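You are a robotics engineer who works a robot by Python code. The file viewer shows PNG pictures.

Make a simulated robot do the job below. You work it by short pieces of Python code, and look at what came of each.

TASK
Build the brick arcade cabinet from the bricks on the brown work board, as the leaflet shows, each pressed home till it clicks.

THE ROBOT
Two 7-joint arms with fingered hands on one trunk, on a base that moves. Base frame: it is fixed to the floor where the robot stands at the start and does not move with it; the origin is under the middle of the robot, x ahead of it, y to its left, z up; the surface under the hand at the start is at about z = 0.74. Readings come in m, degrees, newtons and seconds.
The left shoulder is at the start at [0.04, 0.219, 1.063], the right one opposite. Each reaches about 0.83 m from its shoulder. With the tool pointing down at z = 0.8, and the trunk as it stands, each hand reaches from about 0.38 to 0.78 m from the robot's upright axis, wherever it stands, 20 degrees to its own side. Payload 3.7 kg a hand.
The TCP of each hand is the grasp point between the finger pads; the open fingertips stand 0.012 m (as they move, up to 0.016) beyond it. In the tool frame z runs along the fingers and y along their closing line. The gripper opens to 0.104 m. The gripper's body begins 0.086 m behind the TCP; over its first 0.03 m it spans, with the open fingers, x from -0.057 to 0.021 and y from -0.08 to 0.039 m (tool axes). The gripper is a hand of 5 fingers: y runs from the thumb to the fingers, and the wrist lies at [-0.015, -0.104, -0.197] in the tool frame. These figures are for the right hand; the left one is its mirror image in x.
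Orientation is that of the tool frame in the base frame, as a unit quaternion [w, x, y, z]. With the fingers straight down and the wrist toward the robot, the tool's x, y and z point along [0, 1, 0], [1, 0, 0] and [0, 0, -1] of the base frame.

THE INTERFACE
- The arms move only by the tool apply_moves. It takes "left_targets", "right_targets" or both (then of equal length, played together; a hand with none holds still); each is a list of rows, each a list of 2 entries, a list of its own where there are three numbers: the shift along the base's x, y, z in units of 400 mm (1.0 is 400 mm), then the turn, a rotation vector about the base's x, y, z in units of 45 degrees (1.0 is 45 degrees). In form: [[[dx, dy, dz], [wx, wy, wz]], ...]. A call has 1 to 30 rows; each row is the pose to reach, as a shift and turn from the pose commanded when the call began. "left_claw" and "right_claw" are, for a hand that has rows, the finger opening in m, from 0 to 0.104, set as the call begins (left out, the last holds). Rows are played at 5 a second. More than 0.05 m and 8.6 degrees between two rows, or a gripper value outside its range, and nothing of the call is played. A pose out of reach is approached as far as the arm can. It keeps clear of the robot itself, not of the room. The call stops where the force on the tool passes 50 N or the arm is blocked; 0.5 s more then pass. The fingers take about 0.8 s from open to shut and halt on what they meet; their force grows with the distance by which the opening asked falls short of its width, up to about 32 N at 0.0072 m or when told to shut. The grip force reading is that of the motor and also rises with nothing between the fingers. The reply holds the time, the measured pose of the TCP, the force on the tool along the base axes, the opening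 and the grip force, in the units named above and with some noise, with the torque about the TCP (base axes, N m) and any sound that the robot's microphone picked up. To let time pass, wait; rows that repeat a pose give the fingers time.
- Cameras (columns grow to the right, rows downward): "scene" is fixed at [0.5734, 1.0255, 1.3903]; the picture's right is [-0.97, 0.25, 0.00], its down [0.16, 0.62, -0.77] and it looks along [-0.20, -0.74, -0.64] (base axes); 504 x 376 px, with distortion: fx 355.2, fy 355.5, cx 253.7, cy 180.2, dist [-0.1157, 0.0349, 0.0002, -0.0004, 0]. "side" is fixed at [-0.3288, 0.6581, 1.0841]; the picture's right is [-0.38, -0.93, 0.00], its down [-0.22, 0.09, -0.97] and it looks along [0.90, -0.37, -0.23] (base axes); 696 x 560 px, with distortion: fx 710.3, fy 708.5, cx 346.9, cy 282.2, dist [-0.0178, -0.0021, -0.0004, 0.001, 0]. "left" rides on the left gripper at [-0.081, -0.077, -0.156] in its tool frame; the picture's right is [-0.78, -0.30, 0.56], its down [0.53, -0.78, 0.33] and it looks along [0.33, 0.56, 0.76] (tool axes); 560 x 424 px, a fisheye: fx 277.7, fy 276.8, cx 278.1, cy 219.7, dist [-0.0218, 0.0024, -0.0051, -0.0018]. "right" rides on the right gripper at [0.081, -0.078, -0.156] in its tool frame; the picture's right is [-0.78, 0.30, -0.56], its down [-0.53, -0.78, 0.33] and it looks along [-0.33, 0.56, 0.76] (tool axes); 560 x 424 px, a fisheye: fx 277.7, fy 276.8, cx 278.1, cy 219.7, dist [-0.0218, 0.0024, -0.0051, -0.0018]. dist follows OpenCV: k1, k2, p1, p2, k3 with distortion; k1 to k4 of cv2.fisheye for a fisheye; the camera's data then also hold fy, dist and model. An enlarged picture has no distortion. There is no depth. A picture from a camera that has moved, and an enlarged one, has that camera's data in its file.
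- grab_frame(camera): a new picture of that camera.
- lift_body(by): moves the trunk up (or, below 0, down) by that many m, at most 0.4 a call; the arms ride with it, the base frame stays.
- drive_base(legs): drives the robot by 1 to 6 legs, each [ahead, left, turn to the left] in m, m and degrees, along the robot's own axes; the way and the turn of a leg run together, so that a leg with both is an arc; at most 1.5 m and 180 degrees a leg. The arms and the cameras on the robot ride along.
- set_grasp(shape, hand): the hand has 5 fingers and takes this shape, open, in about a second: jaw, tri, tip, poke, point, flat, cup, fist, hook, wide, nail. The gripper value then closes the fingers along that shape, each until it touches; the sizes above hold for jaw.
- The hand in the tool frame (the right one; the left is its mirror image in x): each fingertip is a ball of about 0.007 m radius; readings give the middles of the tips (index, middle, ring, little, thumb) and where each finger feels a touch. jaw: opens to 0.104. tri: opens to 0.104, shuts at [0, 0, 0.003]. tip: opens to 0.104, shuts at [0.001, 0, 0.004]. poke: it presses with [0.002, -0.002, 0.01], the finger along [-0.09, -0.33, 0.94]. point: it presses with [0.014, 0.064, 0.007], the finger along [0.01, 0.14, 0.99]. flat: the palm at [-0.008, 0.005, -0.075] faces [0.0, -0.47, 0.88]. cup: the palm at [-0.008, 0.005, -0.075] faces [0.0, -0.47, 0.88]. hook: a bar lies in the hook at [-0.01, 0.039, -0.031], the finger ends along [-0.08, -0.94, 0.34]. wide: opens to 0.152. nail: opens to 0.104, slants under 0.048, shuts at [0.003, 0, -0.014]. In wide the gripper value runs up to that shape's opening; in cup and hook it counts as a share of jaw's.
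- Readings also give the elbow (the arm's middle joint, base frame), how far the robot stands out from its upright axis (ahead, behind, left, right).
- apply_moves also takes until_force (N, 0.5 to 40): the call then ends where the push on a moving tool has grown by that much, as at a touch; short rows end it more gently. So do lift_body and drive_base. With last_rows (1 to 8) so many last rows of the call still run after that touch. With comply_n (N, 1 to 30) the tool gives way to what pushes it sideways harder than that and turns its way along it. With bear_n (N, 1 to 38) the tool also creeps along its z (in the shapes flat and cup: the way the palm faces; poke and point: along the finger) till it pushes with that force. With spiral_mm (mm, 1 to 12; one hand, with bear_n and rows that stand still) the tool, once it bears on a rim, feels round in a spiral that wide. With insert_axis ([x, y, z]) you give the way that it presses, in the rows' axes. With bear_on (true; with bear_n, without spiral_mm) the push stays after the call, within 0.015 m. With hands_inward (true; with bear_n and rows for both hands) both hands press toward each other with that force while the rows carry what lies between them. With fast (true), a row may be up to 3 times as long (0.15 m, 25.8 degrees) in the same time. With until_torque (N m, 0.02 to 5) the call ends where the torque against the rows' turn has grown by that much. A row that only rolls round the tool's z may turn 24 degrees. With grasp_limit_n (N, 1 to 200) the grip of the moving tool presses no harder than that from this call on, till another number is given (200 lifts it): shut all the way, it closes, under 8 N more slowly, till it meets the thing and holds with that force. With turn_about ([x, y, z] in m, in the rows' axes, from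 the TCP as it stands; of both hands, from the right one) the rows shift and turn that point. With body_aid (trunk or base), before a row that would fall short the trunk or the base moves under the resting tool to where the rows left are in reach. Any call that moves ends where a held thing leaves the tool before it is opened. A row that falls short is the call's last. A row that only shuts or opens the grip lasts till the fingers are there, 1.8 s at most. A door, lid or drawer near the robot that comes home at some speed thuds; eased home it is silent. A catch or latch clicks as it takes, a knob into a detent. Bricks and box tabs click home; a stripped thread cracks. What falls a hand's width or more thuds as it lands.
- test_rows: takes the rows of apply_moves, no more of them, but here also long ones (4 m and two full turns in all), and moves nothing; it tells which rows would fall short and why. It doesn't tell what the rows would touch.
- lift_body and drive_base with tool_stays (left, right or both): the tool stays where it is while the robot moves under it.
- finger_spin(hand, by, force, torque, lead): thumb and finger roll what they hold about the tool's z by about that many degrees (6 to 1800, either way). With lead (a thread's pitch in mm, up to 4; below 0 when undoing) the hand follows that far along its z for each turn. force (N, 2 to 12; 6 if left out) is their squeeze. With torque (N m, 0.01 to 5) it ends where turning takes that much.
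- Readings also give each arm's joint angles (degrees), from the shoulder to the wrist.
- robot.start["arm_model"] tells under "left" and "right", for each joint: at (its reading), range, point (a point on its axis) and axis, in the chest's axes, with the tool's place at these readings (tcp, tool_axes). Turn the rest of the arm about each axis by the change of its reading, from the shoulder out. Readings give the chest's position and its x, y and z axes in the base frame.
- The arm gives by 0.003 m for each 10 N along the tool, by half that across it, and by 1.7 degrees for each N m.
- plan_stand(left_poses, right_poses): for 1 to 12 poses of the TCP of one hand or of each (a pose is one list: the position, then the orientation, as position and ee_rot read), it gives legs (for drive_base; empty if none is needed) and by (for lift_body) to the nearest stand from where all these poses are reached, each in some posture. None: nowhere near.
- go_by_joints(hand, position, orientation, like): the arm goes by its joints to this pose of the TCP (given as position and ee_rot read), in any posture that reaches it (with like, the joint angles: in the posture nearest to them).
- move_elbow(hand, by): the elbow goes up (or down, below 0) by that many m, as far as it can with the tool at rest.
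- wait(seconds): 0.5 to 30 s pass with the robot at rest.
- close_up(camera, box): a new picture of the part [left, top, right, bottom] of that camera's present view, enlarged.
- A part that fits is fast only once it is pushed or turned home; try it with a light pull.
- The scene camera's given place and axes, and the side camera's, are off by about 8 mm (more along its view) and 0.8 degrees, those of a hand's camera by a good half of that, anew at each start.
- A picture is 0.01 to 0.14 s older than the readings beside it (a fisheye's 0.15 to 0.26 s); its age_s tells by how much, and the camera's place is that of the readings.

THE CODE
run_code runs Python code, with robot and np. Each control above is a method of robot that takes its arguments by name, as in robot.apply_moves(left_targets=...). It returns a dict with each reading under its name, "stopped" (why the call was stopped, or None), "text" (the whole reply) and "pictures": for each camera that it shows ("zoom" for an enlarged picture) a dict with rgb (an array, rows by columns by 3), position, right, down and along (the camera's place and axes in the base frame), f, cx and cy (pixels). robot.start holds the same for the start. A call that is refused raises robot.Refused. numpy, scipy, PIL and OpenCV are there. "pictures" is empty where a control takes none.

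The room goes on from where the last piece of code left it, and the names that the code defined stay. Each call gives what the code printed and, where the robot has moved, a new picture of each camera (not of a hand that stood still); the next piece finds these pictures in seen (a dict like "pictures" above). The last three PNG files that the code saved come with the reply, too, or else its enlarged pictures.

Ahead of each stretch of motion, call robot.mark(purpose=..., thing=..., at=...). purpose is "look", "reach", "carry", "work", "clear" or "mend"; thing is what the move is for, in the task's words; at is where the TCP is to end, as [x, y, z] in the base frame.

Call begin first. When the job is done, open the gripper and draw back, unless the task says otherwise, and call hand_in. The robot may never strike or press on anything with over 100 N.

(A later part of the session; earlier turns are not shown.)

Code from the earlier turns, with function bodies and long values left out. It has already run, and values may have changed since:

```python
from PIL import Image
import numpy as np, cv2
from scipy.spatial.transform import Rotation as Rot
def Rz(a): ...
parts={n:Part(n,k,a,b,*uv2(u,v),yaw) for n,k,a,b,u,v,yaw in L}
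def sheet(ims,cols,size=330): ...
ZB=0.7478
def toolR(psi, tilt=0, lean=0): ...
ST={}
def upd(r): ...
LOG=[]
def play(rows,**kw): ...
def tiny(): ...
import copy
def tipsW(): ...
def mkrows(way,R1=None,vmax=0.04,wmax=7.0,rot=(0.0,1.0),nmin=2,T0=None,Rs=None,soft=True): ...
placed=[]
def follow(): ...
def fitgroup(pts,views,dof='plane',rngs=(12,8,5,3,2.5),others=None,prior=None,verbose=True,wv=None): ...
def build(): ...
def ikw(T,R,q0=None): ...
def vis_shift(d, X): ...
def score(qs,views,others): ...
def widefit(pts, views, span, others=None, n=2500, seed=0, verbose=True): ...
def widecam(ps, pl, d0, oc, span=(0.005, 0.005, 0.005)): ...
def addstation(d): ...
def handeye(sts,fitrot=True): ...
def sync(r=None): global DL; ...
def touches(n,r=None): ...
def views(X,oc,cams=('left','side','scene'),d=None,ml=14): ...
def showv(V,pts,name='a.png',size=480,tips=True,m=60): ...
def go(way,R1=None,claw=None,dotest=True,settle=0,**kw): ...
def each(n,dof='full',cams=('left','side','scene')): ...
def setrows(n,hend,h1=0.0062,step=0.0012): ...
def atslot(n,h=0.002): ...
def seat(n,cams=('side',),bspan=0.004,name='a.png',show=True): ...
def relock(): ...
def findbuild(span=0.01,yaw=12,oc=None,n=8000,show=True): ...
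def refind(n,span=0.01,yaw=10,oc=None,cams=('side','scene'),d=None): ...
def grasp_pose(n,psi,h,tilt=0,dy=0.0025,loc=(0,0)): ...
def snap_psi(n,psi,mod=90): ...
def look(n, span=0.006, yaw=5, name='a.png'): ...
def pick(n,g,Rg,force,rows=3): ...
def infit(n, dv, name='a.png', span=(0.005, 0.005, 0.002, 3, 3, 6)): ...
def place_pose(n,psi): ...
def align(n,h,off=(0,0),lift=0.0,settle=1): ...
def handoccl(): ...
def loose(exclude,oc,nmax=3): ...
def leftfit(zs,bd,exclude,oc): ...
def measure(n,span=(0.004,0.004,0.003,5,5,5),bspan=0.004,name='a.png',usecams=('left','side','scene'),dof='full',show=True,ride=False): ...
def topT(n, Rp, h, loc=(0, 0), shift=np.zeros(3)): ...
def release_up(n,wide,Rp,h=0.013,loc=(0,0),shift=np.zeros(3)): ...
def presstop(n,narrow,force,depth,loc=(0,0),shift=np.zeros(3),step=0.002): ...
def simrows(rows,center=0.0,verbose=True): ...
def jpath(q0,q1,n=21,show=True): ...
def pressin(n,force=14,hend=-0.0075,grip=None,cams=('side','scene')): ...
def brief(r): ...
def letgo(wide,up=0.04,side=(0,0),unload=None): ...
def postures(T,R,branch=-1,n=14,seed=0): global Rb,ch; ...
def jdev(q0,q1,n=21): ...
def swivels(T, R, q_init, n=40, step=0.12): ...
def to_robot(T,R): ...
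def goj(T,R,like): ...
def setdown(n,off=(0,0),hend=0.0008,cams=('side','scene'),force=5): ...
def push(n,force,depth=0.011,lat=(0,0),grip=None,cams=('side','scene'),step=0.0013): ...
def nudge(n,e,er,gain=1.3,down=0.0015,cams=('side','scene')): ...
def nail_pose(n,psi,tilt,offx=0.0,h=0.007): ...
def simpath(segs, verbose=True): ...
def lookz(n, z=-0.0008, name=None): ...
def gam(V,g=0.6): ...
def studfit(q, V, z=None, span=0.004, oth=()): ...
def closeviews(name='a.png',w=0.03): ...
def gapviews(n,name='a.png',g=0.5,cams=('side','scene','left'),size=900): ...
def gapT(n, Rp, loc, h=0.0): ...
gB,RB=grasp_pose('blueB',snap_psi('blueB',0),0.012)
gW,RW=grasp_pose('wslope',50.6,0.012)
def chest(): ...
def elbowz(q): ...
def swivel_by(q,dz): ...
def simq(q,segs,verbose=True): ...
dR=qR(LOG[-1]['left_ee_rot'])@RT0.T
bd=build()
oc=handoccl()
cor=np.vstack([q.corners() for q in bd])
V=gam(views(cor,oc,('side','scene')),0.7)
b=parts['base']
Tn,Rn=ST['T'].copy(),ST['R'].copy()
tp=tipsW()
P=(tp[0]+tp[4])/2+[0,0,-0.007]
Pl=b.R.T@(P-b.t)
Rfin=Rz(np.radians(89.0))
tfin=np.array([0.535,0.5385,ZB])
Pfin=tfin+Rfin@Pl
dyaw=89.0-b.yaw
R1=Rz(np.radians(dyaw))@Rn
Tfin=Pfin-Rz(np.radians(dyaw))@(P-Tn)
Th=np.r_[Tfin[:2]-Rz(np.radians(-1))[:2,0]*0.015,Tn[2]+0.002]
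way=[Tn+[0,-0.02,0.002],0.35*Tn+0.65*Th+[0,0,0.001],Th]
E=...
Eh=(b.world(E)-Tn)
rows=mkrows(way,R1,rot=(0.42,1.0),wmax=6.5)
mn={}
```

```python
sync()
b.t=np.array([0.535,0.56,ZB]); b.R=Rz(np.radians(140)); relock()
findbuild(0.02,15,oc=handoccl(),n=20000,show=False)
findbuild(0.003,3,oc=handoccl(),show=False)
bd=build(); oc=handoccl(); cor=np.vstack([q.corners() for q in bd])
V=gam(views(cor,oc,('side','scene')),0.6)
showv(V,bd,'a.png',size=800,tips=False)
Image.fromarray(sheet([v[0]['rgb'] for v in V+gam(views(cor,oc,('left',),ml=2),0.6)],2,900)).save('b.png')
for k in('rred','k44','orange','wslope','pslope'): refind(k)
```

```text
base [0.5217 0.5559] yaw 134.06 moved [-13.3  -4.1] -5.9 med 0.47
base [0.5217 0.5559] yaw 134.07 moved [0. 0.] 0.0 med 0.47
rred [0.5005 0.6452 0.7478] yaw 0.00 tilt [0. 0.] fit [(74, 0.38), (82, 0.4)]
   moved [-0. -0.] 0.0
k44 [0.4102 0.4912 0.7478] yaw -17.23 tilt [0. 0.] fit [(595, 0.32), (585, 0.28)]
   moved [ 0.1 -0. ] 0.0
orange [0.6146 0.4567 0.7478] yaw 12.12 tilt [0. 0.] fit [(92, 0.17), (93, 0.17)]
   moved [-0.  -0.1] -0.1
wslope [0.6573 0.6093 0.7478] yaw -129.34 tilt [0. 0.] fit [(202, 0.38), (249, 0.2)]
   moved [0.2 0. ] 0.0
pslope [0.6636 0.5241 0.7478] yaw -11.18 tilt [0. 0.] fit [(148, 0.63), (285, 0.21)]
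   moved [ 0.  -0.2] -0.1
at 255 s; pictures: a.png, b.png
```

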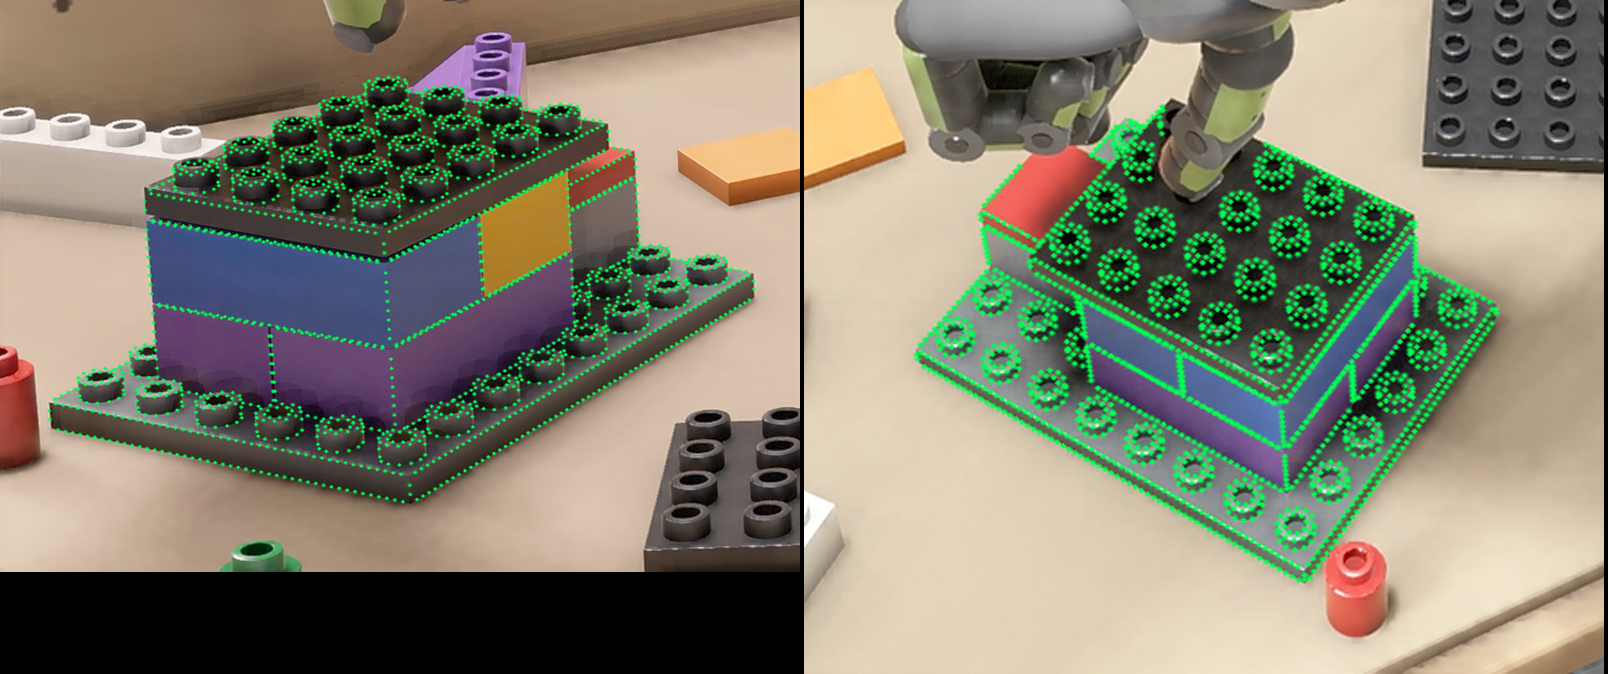

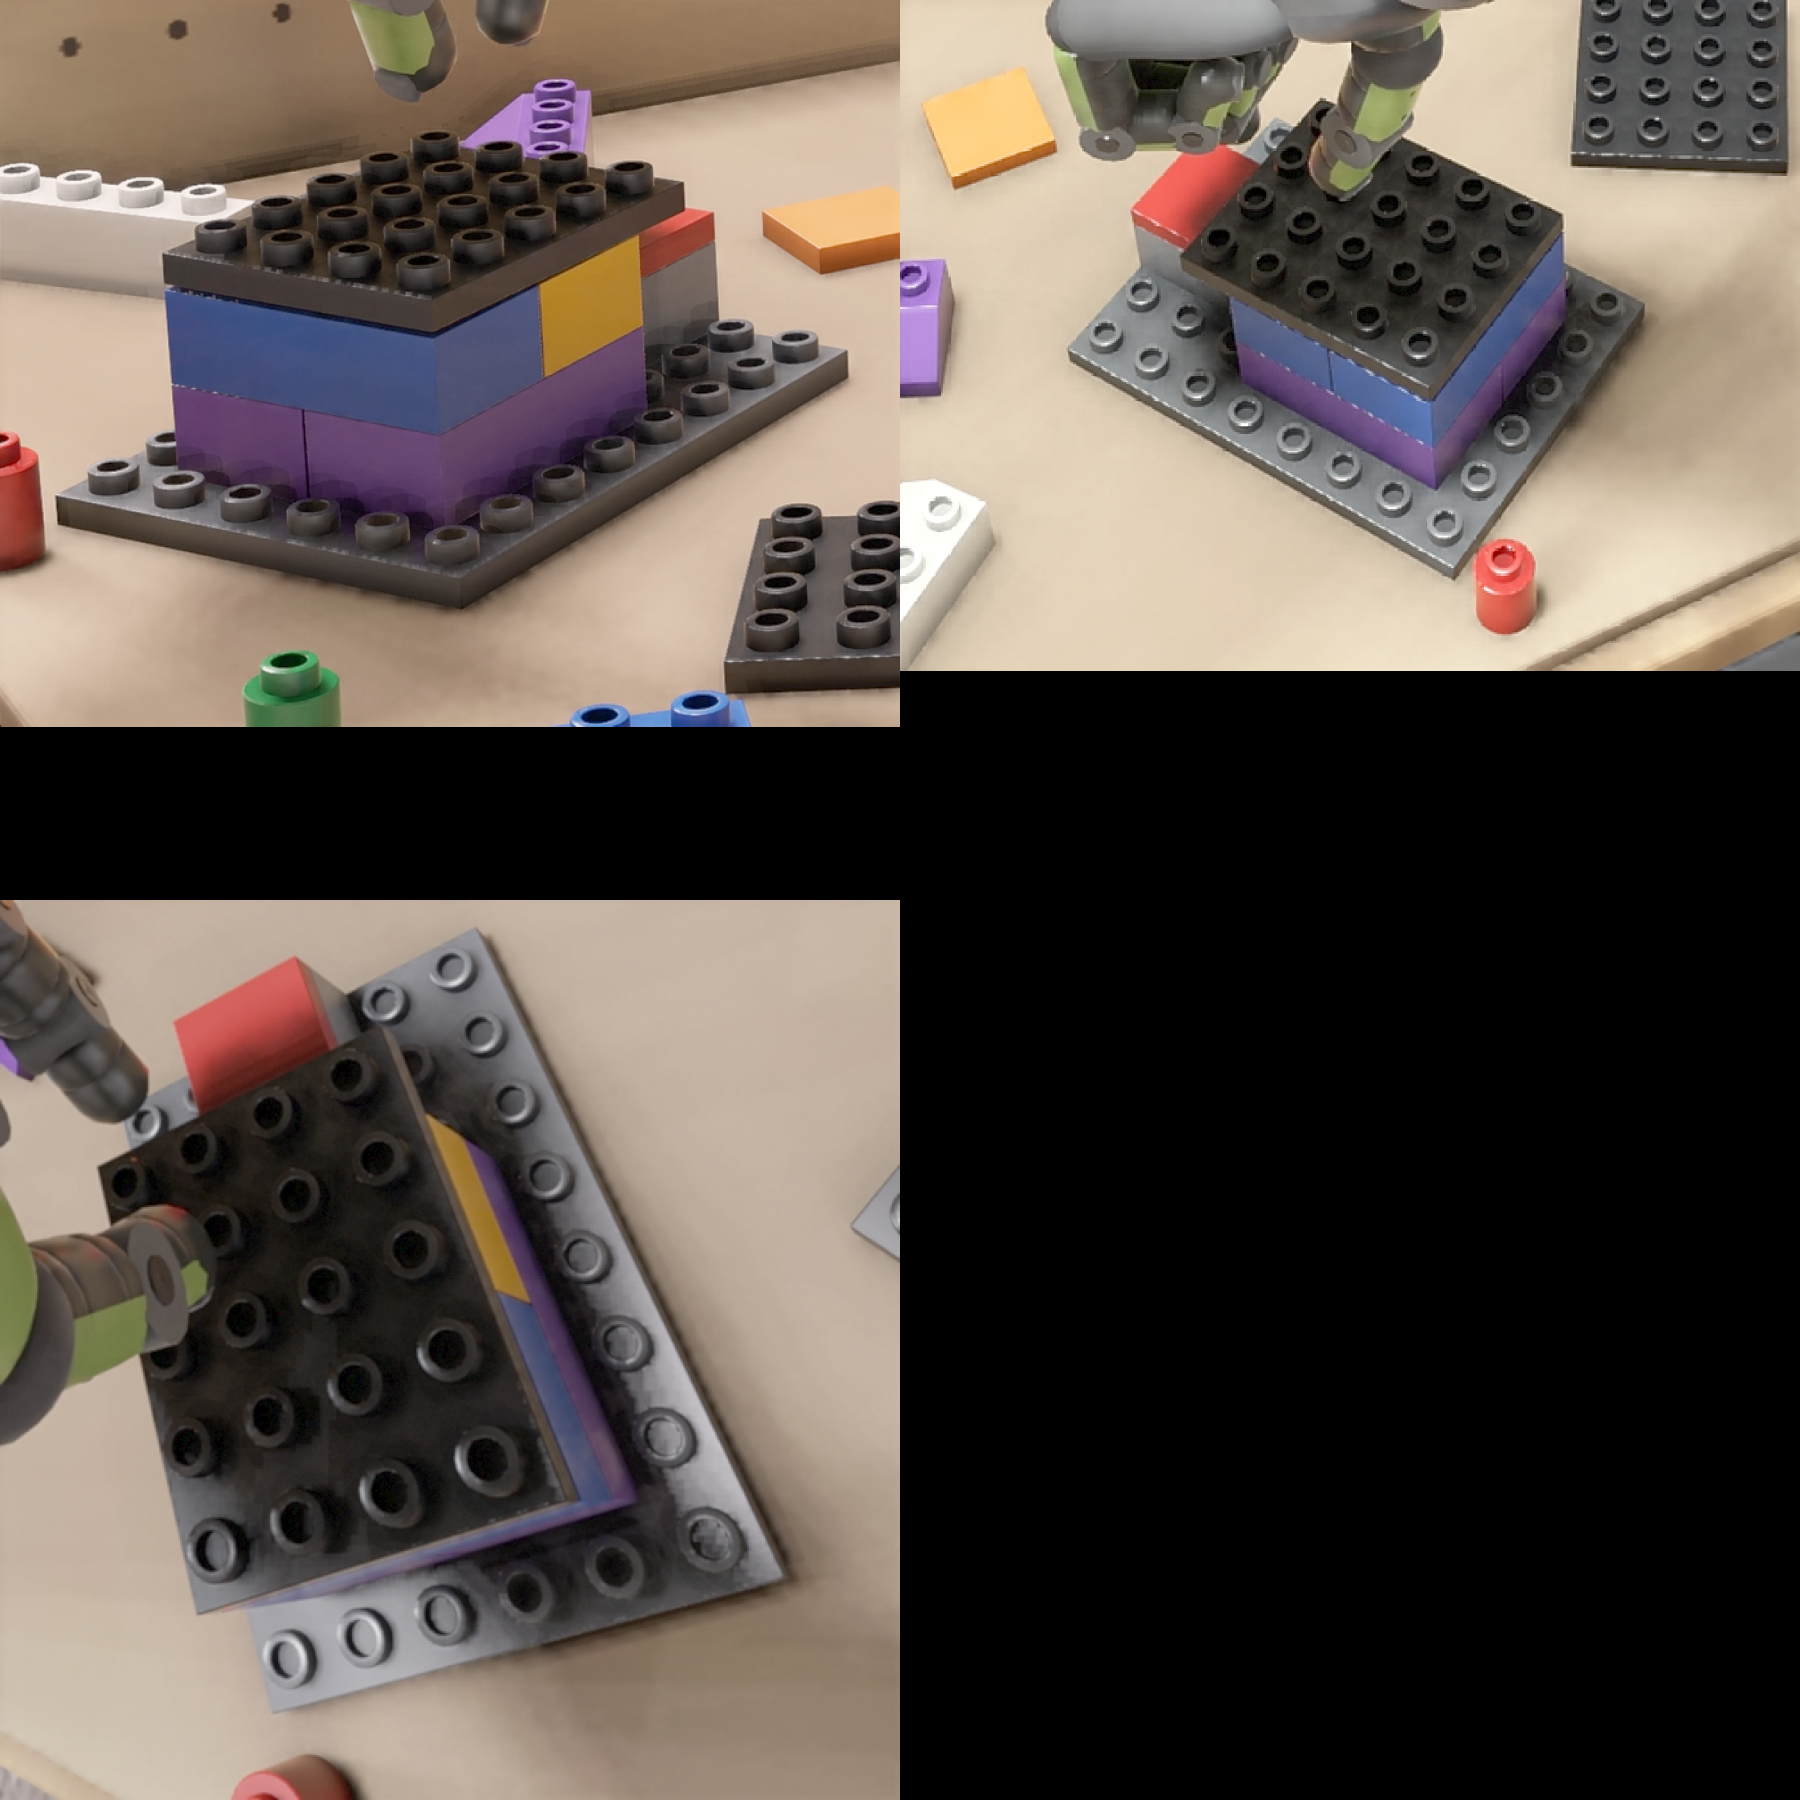

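```python
n='k45'; T0=ST['T'].copy(); q0=np.array(ST['left_joint angles'])
Rp=toolR(b.yaw-90,0,-1.0); Tg=gapT(n,Rp,(0,0.024))
Rm=b.R@Rz(-np.pi/2); rel=Rm.T@(Tg-b.t); Rq=toolR(-1,0,-1.0); Tq=np.array([0.535,0.5385,ZB])+Rz(np.radians(-1))@rel
print(T0,Tg,Tq)
for dz in(0,-0.03,-0.05,-0.07,-0.09):
    q1=swivel_by(q0,dz) if dz else q0; print(dz,q1.round(),elbowz(q1).round(3))
    simq(q1,[([Tg+[0,0,0.014]],Rp,{}),([Tq],Rq,{}),([Tq+[0.03,0,0.04],gW+[0,0,0.06],gW],RW,{}),([gW+[0,0,0.06],Tq+[0,-0.03,0.02]],Rq,{}),([gB+[0,0,0.05],gB],RB,{})])
tiny()
```

```text
[0.53516918 0.55073732 0.83291908] [0.49977201 0.57917457 0.81135819] [0.53599725 0.57048747 0.81135819]
0 [ 35.  97. -62.  80. 141. -44. -69.] [0.194 0.591 1.154]
   19 rows; end q [-50. 146. -42. 109. 163.  23.  32.] elbow [0.37 0.41 1.28] err 0.0284 j6 max 23 max step 14.0
   13 rows; end q [ -0. 106. -45.  93. 103.  -8.   7.] elbow [0.21 0.58 1.2 ] err 0.0226 j6 max 23 max step 12.0
   14 rows; end q [-65. 131.   0.  60.  98. -20.  88.] elbow [0.37 0.47 1.2 ] err 0.1162 j6 max -5 max step 24.0
   14 rows; end q [-12. 115. -38. 100.  63.  -3.  57.] elbow [0.23 0.56 1.25] err 0.1044 j6 max -2 max step 11.0
   13 rows; end q [  66.  126. -121.  118.   29.   -4.   52.] elbow [0.03 0.58 1.19] err 0.0 j6 max -1 max step 14.0
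-0.03 [  89.   97. -107.   79.  129.  -49.  -63.] [0.182 0.594 1.124]
   19 rows; end q [  79.  102. -102.  109.   43.  -58.   86.] elbow [0.15 0.6  1.13] err 0.0 j6 max -30 max step 17.0
   13 rows; end q [  74.  100. -100.   93.   84.  -26.   11.] elbow [0.17 0.6  1.14] err 0.0 j6 max -26 max step 12.0
   14 rows; end q [ 70.  69. -96.  58.  57. -48.  76.] elbow [0.31 0.53 1.08] err 0.0 j6 max -27 max step 9.0
   14 rows; end q [ 74. 101. -96. 100.  75. -31.  21.] elbow [0.16 0.6  1.14] err 0.0 j6 max -31 max step 9.0
   13 rows; end q [  76.  130. -124.  118.   69.  -10.    7.] elbow [0.   0.57 1.16] err 0.0 j6 max -9 max step 9.0
-0.05 [ 116.   99. -129.   79.  122.  -52.  -59.] [0.176 0.594 1.104]
   19 rows; end q [ 108.  105. -125.  109.   41.  -63.   79.] elbow [0.14 0.6  1.1 ] err 0.0 j6 max -39 max step 14.0
   13 rows; end q [ 102.  102. -122.   93.   80.  -32.    9.] elbow [0.15 0.6  1.11] err 0.0 j6 max -32 max step 11.0
   14 rows; end q [  87.   66. -125.   58.   67.  -42.   81.] elbow [0.33 0.52 1.11] err 0.0 j6 max -33 max step 10.0
   14 rows; end q [ 104.  103. -120.  100.   73.  -38.   18.] elbow [0.15 0.6  1.11] err 0.0 j6 max -37 max step 10.0
   13 rows; end q [  98.  141. -126.  118.   76.  -30.  -11.] elbow [-0.05  0.55  1.08] err 0.0 j6 max -30 max step 8.0
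-0.07 [ 133.  102. -140.   79.  115.  -56.  -57.] [0.172 0.593 1.083]
   19 rows; end q [ 125.  109. -136.  109.   39.  -68.   74.] elbow [0.13 0.59 1.07] err 0.0 j6 max -45 max step 12.0
   13 rows; end q [ 119.  105. -133.   93.   77.  -37.    8.] elbow [0.15 0.6  1.08] err 0.0 j6 max -37 max step 11.0
   14 rows; end q [  95.   63. -141.   58.   73.  -37.   83.] elbow [0.34 0.51 1.13] err 0.0 j6 max -37 max step 11.0
   14 rows; end q [ 122.  106. -132.  100.   70.  -44.   15.] elbow [0.14 0.6  1.08] err 0.0 j6 max -37 max step 10.0
   13 rows; end q [ 107.  146. -125.  118.   74.  -39.  -15.] elbow [-0.06  0.53  1.04] err 0.0062 j6 max -39 max step 7.0
-0.09 [ 143.  105. -145.   79.  109.  -60.  -55.] [0.17  0.589 1.063]
   19 rows; end q [ 135.  113. -141.  109.   37.  -71.   68.] elbow [0.13 0.59 1.04] err 0.0 j6 max -50 max step 11.0
   13 rows; end q [ 129.  108. -139.   93.   74.  -42.    6.] elbow [0.14 0.59 1.06] err 0.0 j6 max -42 max step 10.0
   14 rows; end q [  97.   62. -146.   58.   75.  -35.   84.] elbow [0.34 0.51 1.13] err 0.0 j6 max -35 max step 12.0
   14 rows; end q [ 127.  108. -135.  100.   69.  -46.   14.] elbow [0.14 0.59 1.07] err 0.0 j6 max -36 max step 11.0
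   13 rows; end q [ 107.  146. -125.  118.   74.  -39.  -15.] elbow [-0.06  0.53  1.04] err 0.0104 j6 max -39 max step 8.0
at 255 s; pictures: z.png
```

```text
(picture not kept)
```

```python
robot.mark(purpose='mend',thing='press the back of the black plate home',at=Tg.tolist())
r=upd(robot.move_elbow(hand='left',by=-0.035)); brief(r); sync(); LOG.append(r); print(r['left_elbow'],ST['T'])
simq(ST['left_joint angles'],[([Tg+[0,0,0.012]],Rp,{})])
r=go([0.5*(ST['T']+Tg)+[0,0,0.011],Tg+[0,0,0.012]],Rp,settle=2)
def tipcheck(n,name='a.png'):
    # where the tips are over the part, by the hand camera, in the build's axes
    q=parts[n]; oc=handoccl(); VL=gam(views(q.corners(),oc,('left',),ml=10)); oth=[p for p in parts.values() if p is not q]
    res=studfit(q,VL,oth=oth); print([(round(s,2),(D*1000).round(1).tolist()) for s,D in res if abs(D[2])<0.0025])
    D=[D for s,D in res if abs(D[2])<1e-4][0]; Rm=parts['base'].R@Rz(-np.pi/2)
    print('tips over it (cols,back,up)',((tipsW()[[0,4]]-D-q.t)@Rm*1000).round(1).tolist())
    q3=copy.deepcopy(q); q3.t=q3.t+D; parts[n]=q3; showv(VL,[q3],name,size=600,m=20); parts[n]=q
    return D
D=tipcheck(n)
```

```text
t 257.2 F [0.5, 0.9, -0.4] w 0.016 g 0.0 q [90, 97, -109, 79, 128, -49, -62]    
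[0.1836, 0.5955, 1.1206] [0.53439962 0.55030696 0.83158159]
   19 rows; end q [  81.  102. -104.  109.   42.  -58.   86.] elbow [0.15 0.6  1.13] err 0.0 j6 max -30 max step 16.0
t 261.5 F [-0.4, -0.2, -0.1] w 0.016 g 0.0 q [81, 103, -102, 110, 43, -59, 84]    
   T [0.4991 0.5794 0.8256] err mm [-0.6  0.2  2.2] roterr [ 0.13  0.07 -0.42] elbow [0.1476, 0.5991, 1.1302]
[(np.float64(4.23), [-2.6, -0.6, -2.0]), (np.float64(4.23), [-2.8, -1.0, -1.0]), (np.float64(4.16), [-2.8, -1.6, 0.0]), (np.float64(4.14), [-2.4, 0.0, 1.0]), (np.float64(4.06), [-2.6, -0.6, 2.0])]
tips over it (cols,back,up) [[17.9, 23.9, 29.7], [-13.4, 23.9, 29.3]]
at 262 s; pictures: scene, left, side, a.png
```

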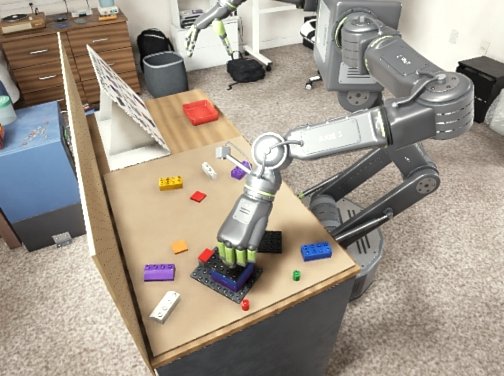

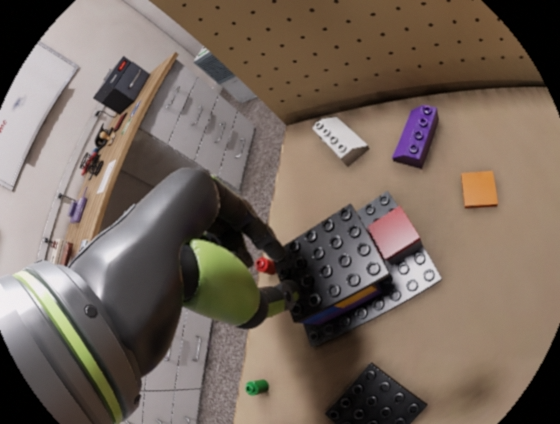

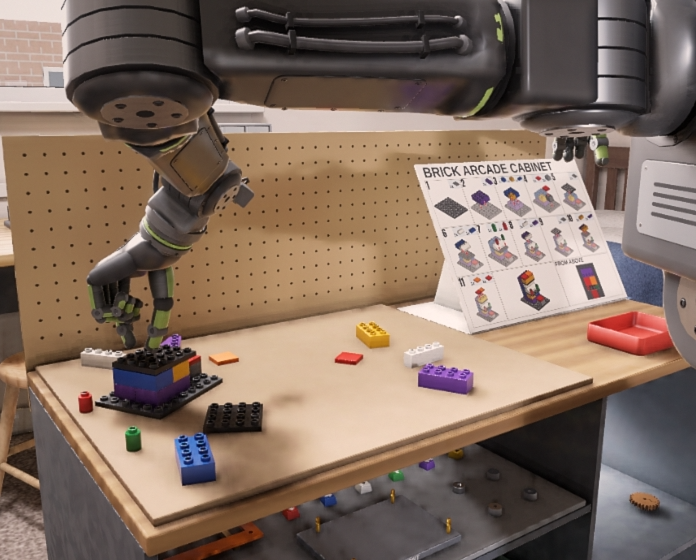

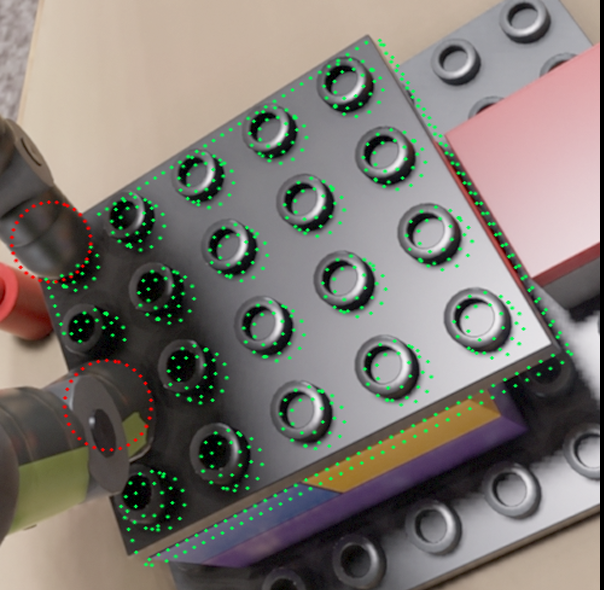

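```python
Rm=b.R@Rz(-np.pi/2); o=Rm@np.array([-0.0009,0.001,0]); T1=ST['T'].copy()
zs=[0.004,0.008,0.011,0.0135,0.016,0.019,0.022,0.0245,0.0265,0.028]
rows=[[[o[0]/0.4,o[1]/0.4,-z/0.4],[0,0,0]] for z in zs]
r=play(rows); sync(r); print((ST['T']-T1)*1000,r.get('left_touch'),r['left_fingertips'][0],r['left_fingertips'][4])
placed.remove(n); e,er=measure(n,span=(0.001,0.001,0.001,2,2,1),usecams=('side','scene'),ride=True,show=False); touches(n); gapviews(n,size=700)
```

```text
t 264.0 F [-4.7, 0.7, 26.0] w 0.017 g 0.1 q [79, 102, -104, 109, 41, -56, 87]    touch
[ -1.92336205  -3.1129439  -14.20151563] [[-0.0026, 0.017, 0.0119], None, None, None, [-0.0024, -0.0191, 0.0117]] [0.0002, 0.0146, 0.0035] [0.0006, -0.0164, 0.0028]
base [0.5215 0.5559] yaw 134.15 moved [-0.2  0. ] 0.1 med 0.37
scores [3.96, 3.96, 3.96] k45 [0.5161 0.5616 0.7929] yaw -45.73 tilt [-0.2 -0.4] fit [(444, 0.46), (385, 0.48)]
OFFSET from its place (cols,back,up) mm [ 0.12 -0.11  0.27] turn deg [ 0.09 -0.42  0.12]
tips in part frame mm [[-23.8, 11.5, 15.2], [-24.3, -19.5, 15.5]] touch [[-20.9, 14.0, 6.8], [-21.3, -22.1, 6.6]]
at 264 s; pictures: scene, left, side, a.png
```

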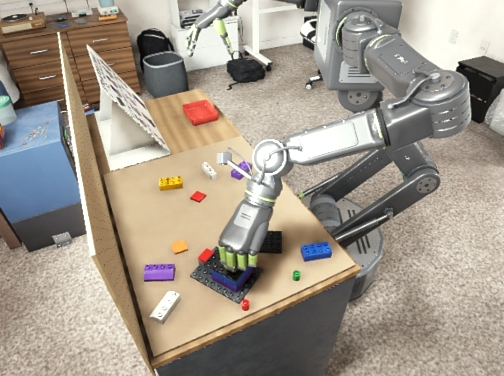

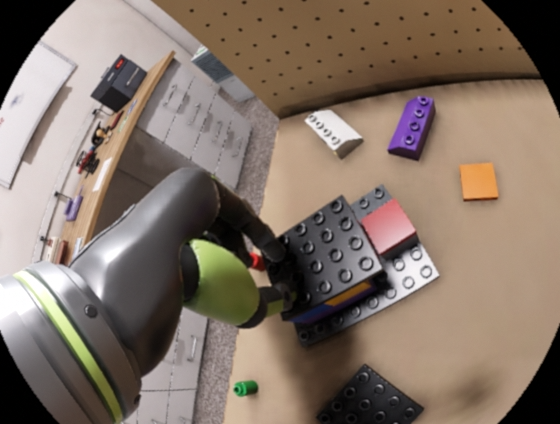

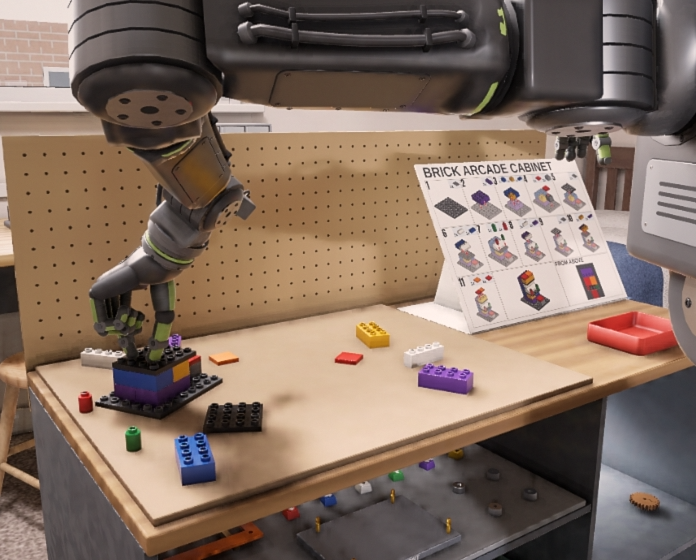

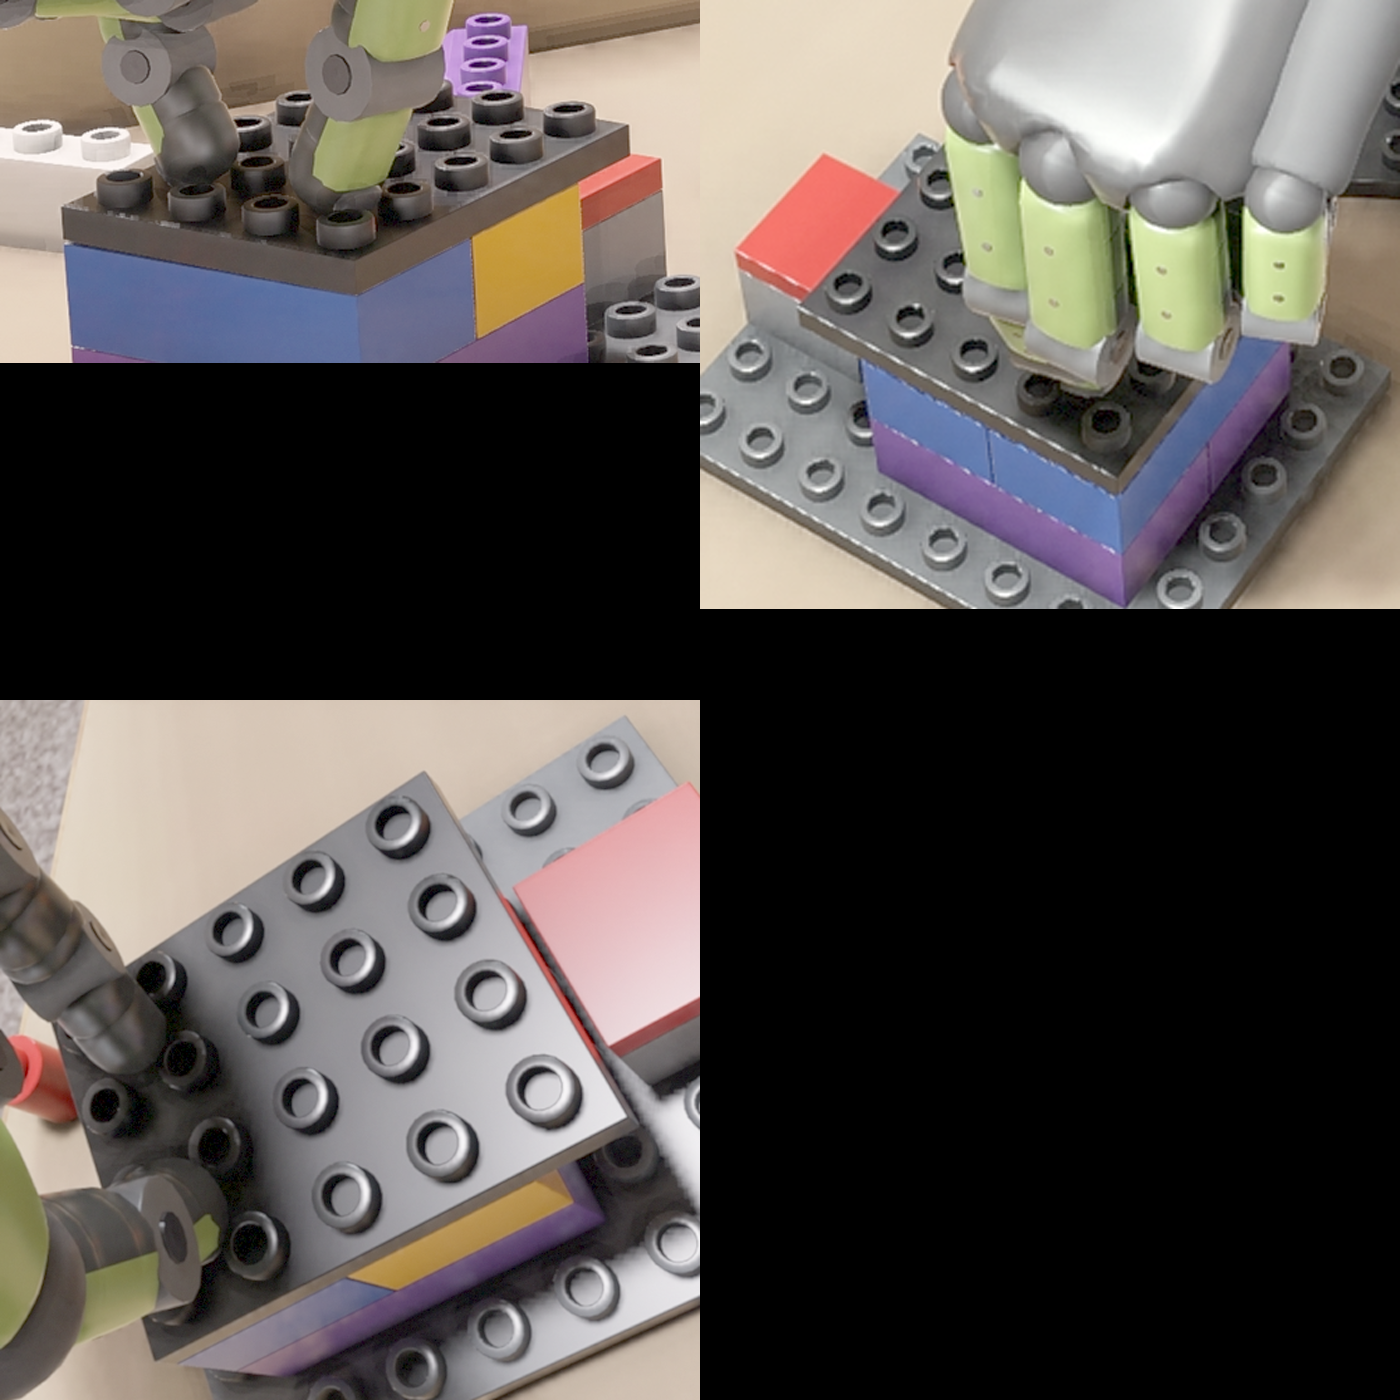

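```python
print(r['left_wrist_torque'])
ax=ST['R'][:,0]*1.5/45
rows=[[[0,0,-z/0.4],(ax*u).tolist()] for z,u in((0.002,0.4),(0.004,0.8),(0.0055,1))]
r=play(rows); sync(r); print(r['left_wrist_torque'],r.get('left_touch'))
e,er=measure(n,span=(0.001,0.001,0.001,2,2,1),usecams=('side','scene'),ride=True,show=False); touches(n); gapviews(n,size=900,cams=('side','scene'))
```

```text
[-0.32, 0.33, -0.03]
t 265.1 F [-4.6, 3.5, 33.6] w 0.0193 g 0.0 q [79, 102, -104, 107, 44, -56, 86]    touch
[-0.12, 0.06, -0.03] [[-0.0031, 0.0175, 0.0095], None, None, None, [-0.0029, -0.0197, 0.0122]]
base [0.5215 0.5559] yaw 134.15 moved [ 0. -0.] 0.0 med 0.38
scores [3.99, 3.99, 3.99] k45 [0.516  0.5616 0.7929] yaw -45.64 tilt [-0.3 -0.3] fit [(444, 0.45), (344, 0.43)]
OFFSET from its place (cols,back,up) mm [ 0.05 -0.06  0.3 ] turn deg [ 0.05 -0.41  0.21]
tips in part frame mm [[-23.7, 14.6, 14.3], [-24.3, -15.9, 14.6]] touch [[-20.2, 18.5, 8.4], [-20.7, -18.7, 5.9]]
at 265 s; pictures: scene, side, a.png
```

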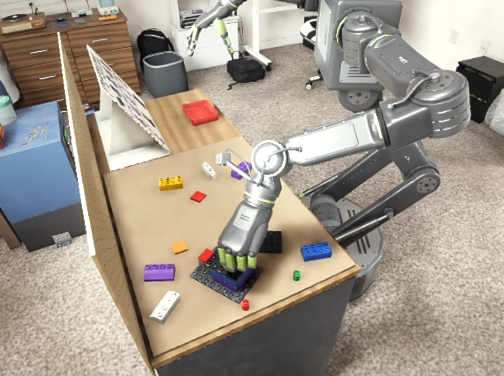

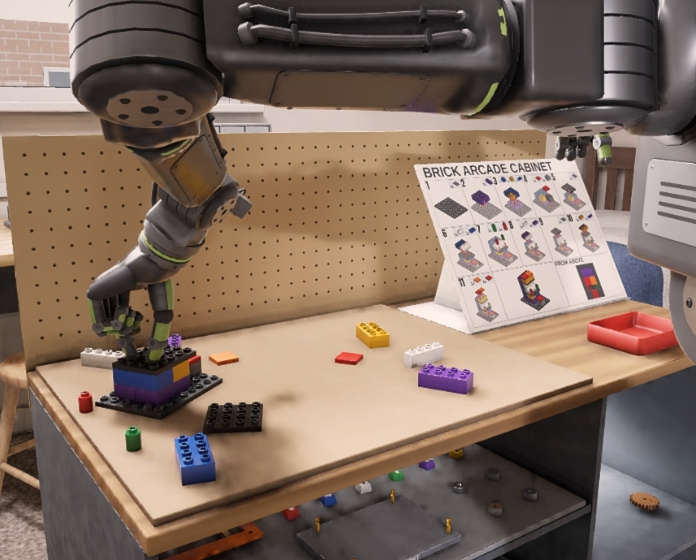

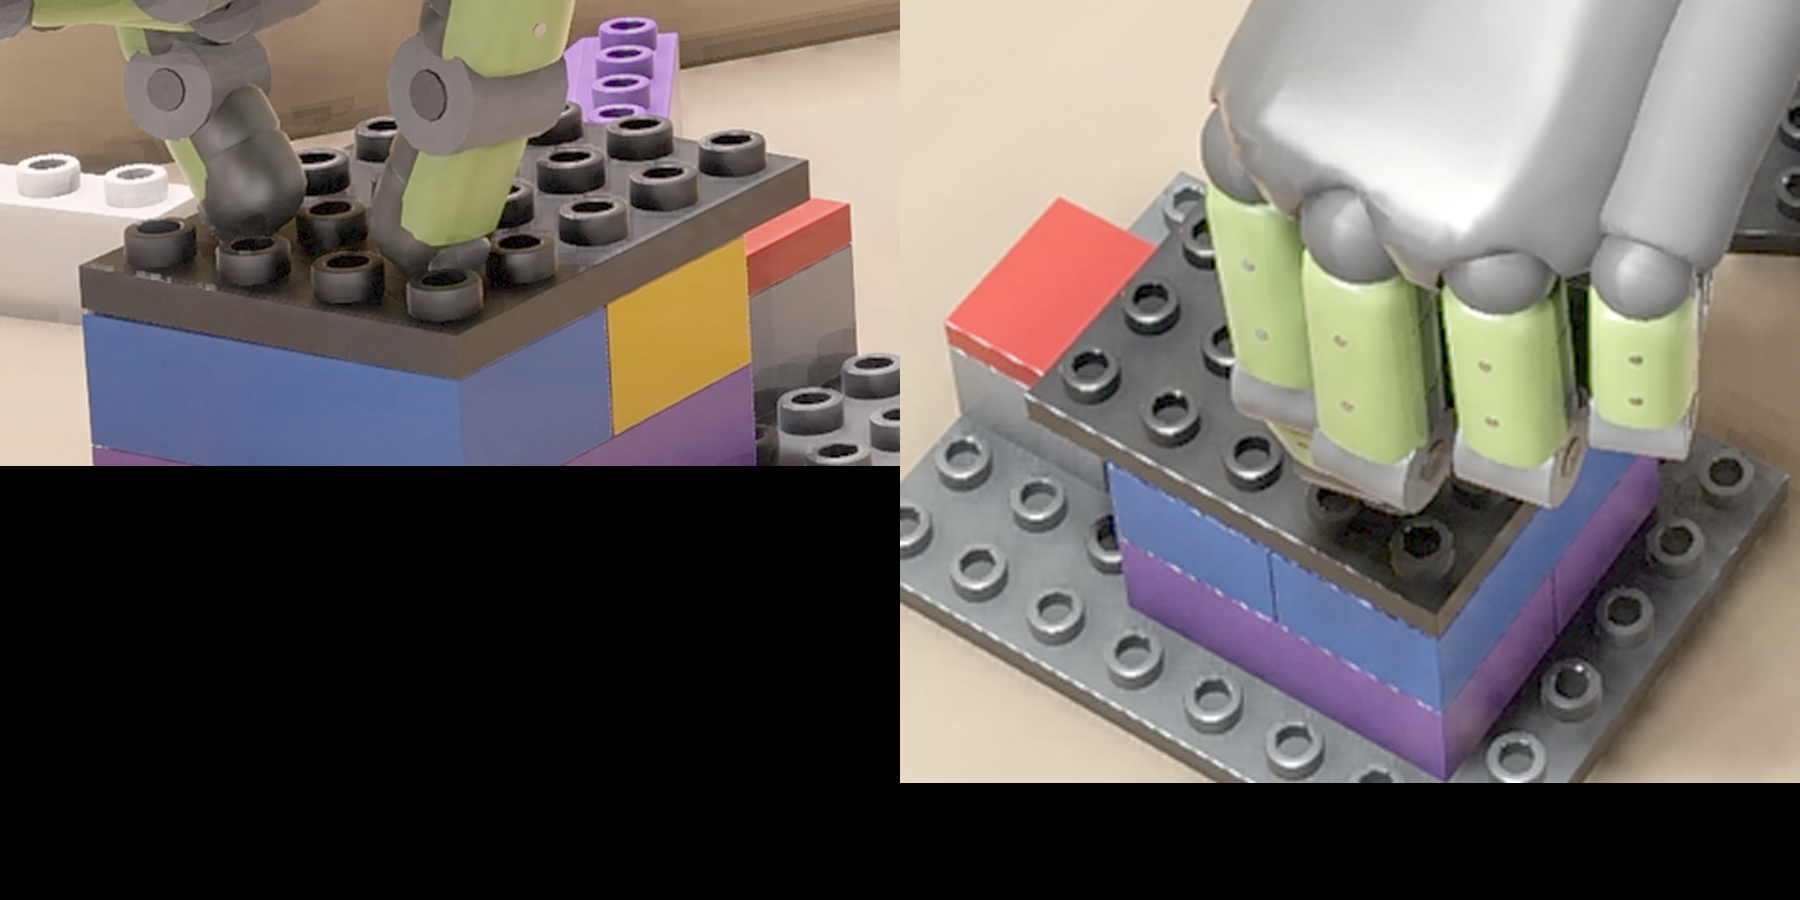

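```python
ax=ST['R'][:,0]*2.6/45; o=Rm@np.array([-0.001,0.001,0])
rows=[[[o[0]*u/0.4,o[1]*u/0.4,-0.0005*u/0.4],(ax*u).tolist()] for u in(0.33,0.66,1,1)]
r=play(rows); sync(r); print(r['left_wrist_torque'],r.get('left_touch'),r['left_fingertips'][0],r['left_fingertips'][4])
e,er=measure(n,span=(0.001,0.001,0.001,2,2,1),usecams=('side','scene'),ride=True,show=False); touches(n); gapviews(n,size=900,cams=('side','scene'))
```

```text
t 266.4 F [-1.7, 2.5, 34.3] w 0.0156 g 0.0 q [79, 101, -103, 106, 46, -56, 83]  ['heard: click']  touch
[0.12, -0.26, -0.12] [[-0.0025, 0.0159, 0.0123], None, None, None, [-0.0043, -0.0211, 0.0104]] [-0.001, 0.0134, 0.0024] [0.0001, -0.0173, 0.0041]
base [0.5216 0.5558] yaw 134.17 moved [ 0.  -0.1] 0.0 med 0.39
scores [4.05, 4.05, 4.05] k45 [0.5161 0.5616 0.7927] yaw -45.65 tilt [-0.   0.2] fit [(467, 0.47), (336, 0.47)]
OFFSET from its place (cols,back,up) mm [ 0.05 -0.04  0.14] turn deg [-0.12  0.1   0.18]
tips in part frame mm [[-23.1, 13.6, 15.5], [-24.4, -17.1, 14.5]] touch [[-21.5, 15.9, 5.5], [-20.0, -21.1, 8.3]]
at 266 s; pictures: scene, left, side, a.png
```

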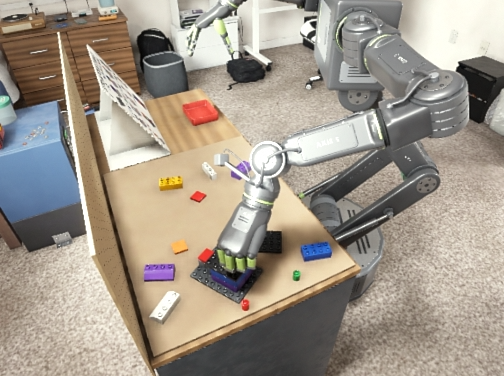

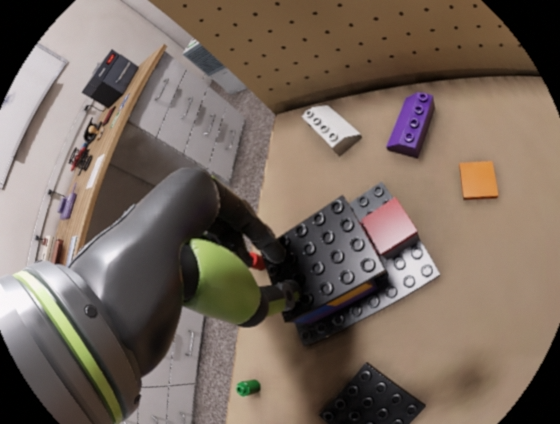

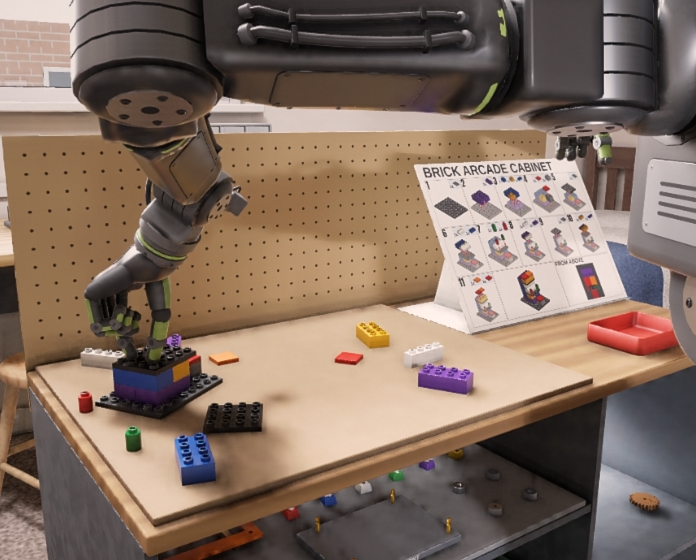

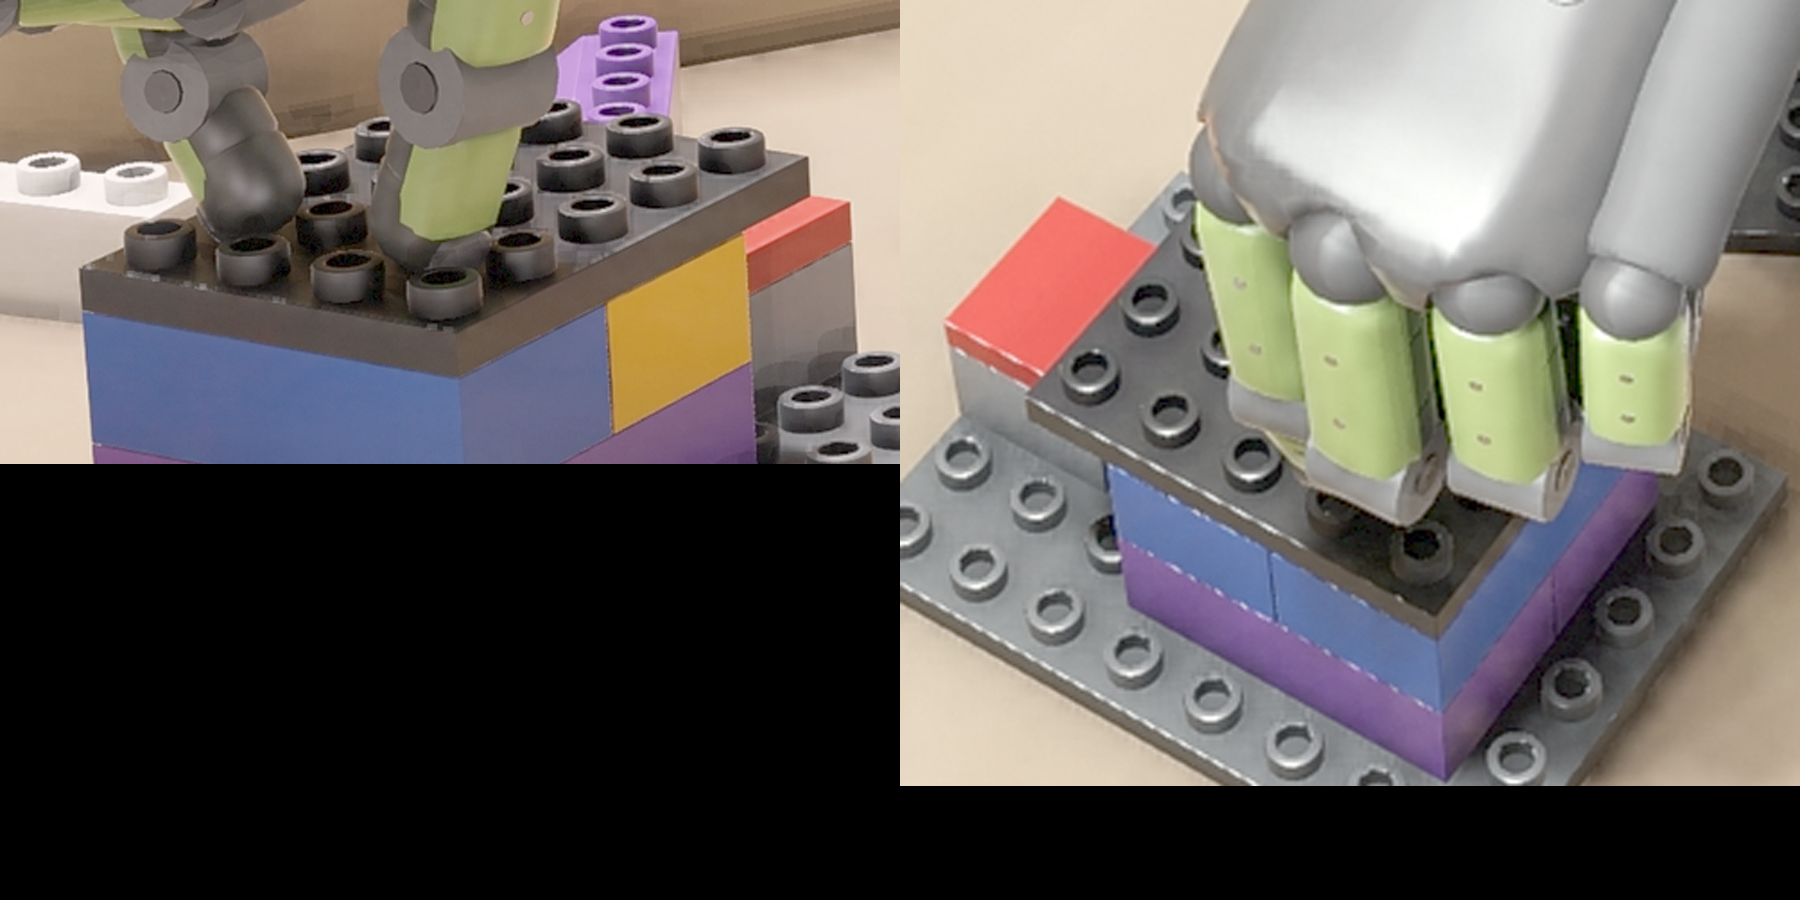

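```python
placed.append(n); relock()
ax=-ST['R'][:,0]*3.2/45; o=Rm@np.array([0.001,-0.001,0])
r=play([[[o[0]*u/0.4,o[1]*u/0.4,0.0165*u/0.4],(ax*u).tolist()] for u in(0.3,0.7,1)]); sync(r); print(r['left_wrist_torque'],r.get('left_touch'))
T1=ST['T'].copy(); dyaw=88.0-b.yaw; dt=np.array([0.535,0.5385,ZB])-b.t; rows=[]
for u in np.linspace(0,1,13)[1:]:
    u=0.5*u+0.5*u*u*(3-2*u); s=min(1,u*1.3)
    T=b.t+dt*s+Rz(np.radians(dyaw*u))@(T1-b.t); rows.append([((T-T1)/0.4).tolist(),[0,0,dyaw*u/45]])
rows.append(rows[-1])
print(robot.test_rows(left_targets=rows)['text'][:40]); simrows(rows)
robot.mark(purpose='mend',thing='turn the build back on the board',at=T.tolist())
r=play(rows,bear_n=4); sync(r); print(r.get('left_touch'))
b.t=b.t+dt; b.R=Rz(np.radians(89)); relock(); findbuild(0.006,6,oc=handoccl()); touches(n)
```

```text
t 267.5 F [-1.3, -1.3, 5.7] w 0.0177 g 0.0 q [79, 102, -103, 109, 43, -57, 86]    touch
[0.04, -0.08, -0.04] [[0.0001, 0.0196, 0.0123], None, None, None, [-0.006, -0.0192, 0.0095]]
every row is in reach
left fingertips at
elbow z [1.13, 1.13, 1.13, 1.13, 1.13, 1.13, 1.13, 1.14, 1.14, 1.14, 1.13, 1.13, 1.13] end [ 74. 101. -99.  93.  87. -28.   7.] maxerr 0.0
t 270.6 F [-0.8, -0.1, 3.7] w 0.0156 g 0.0 q [72, 101, -97, 93, 88, -28, 7]    touch
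[[-0.0028, 0.0194, 0.0102], None, None, None, [-0.0015, -0.0195, 0.0108]]
base [0.5419 0.5375] yaw 100.86 moved [ 6.9 -1. ] 11.9 med 0.46
tips in part frame mm [[-24.0, 15.8, 14.8], [-32.0, -16.5, 15.1]] touch [[-20.5, 18.3, 8.6], [-30.6, -19.3, 7.8]]
at 271 s; pictures: scene, left, side, a.png
```

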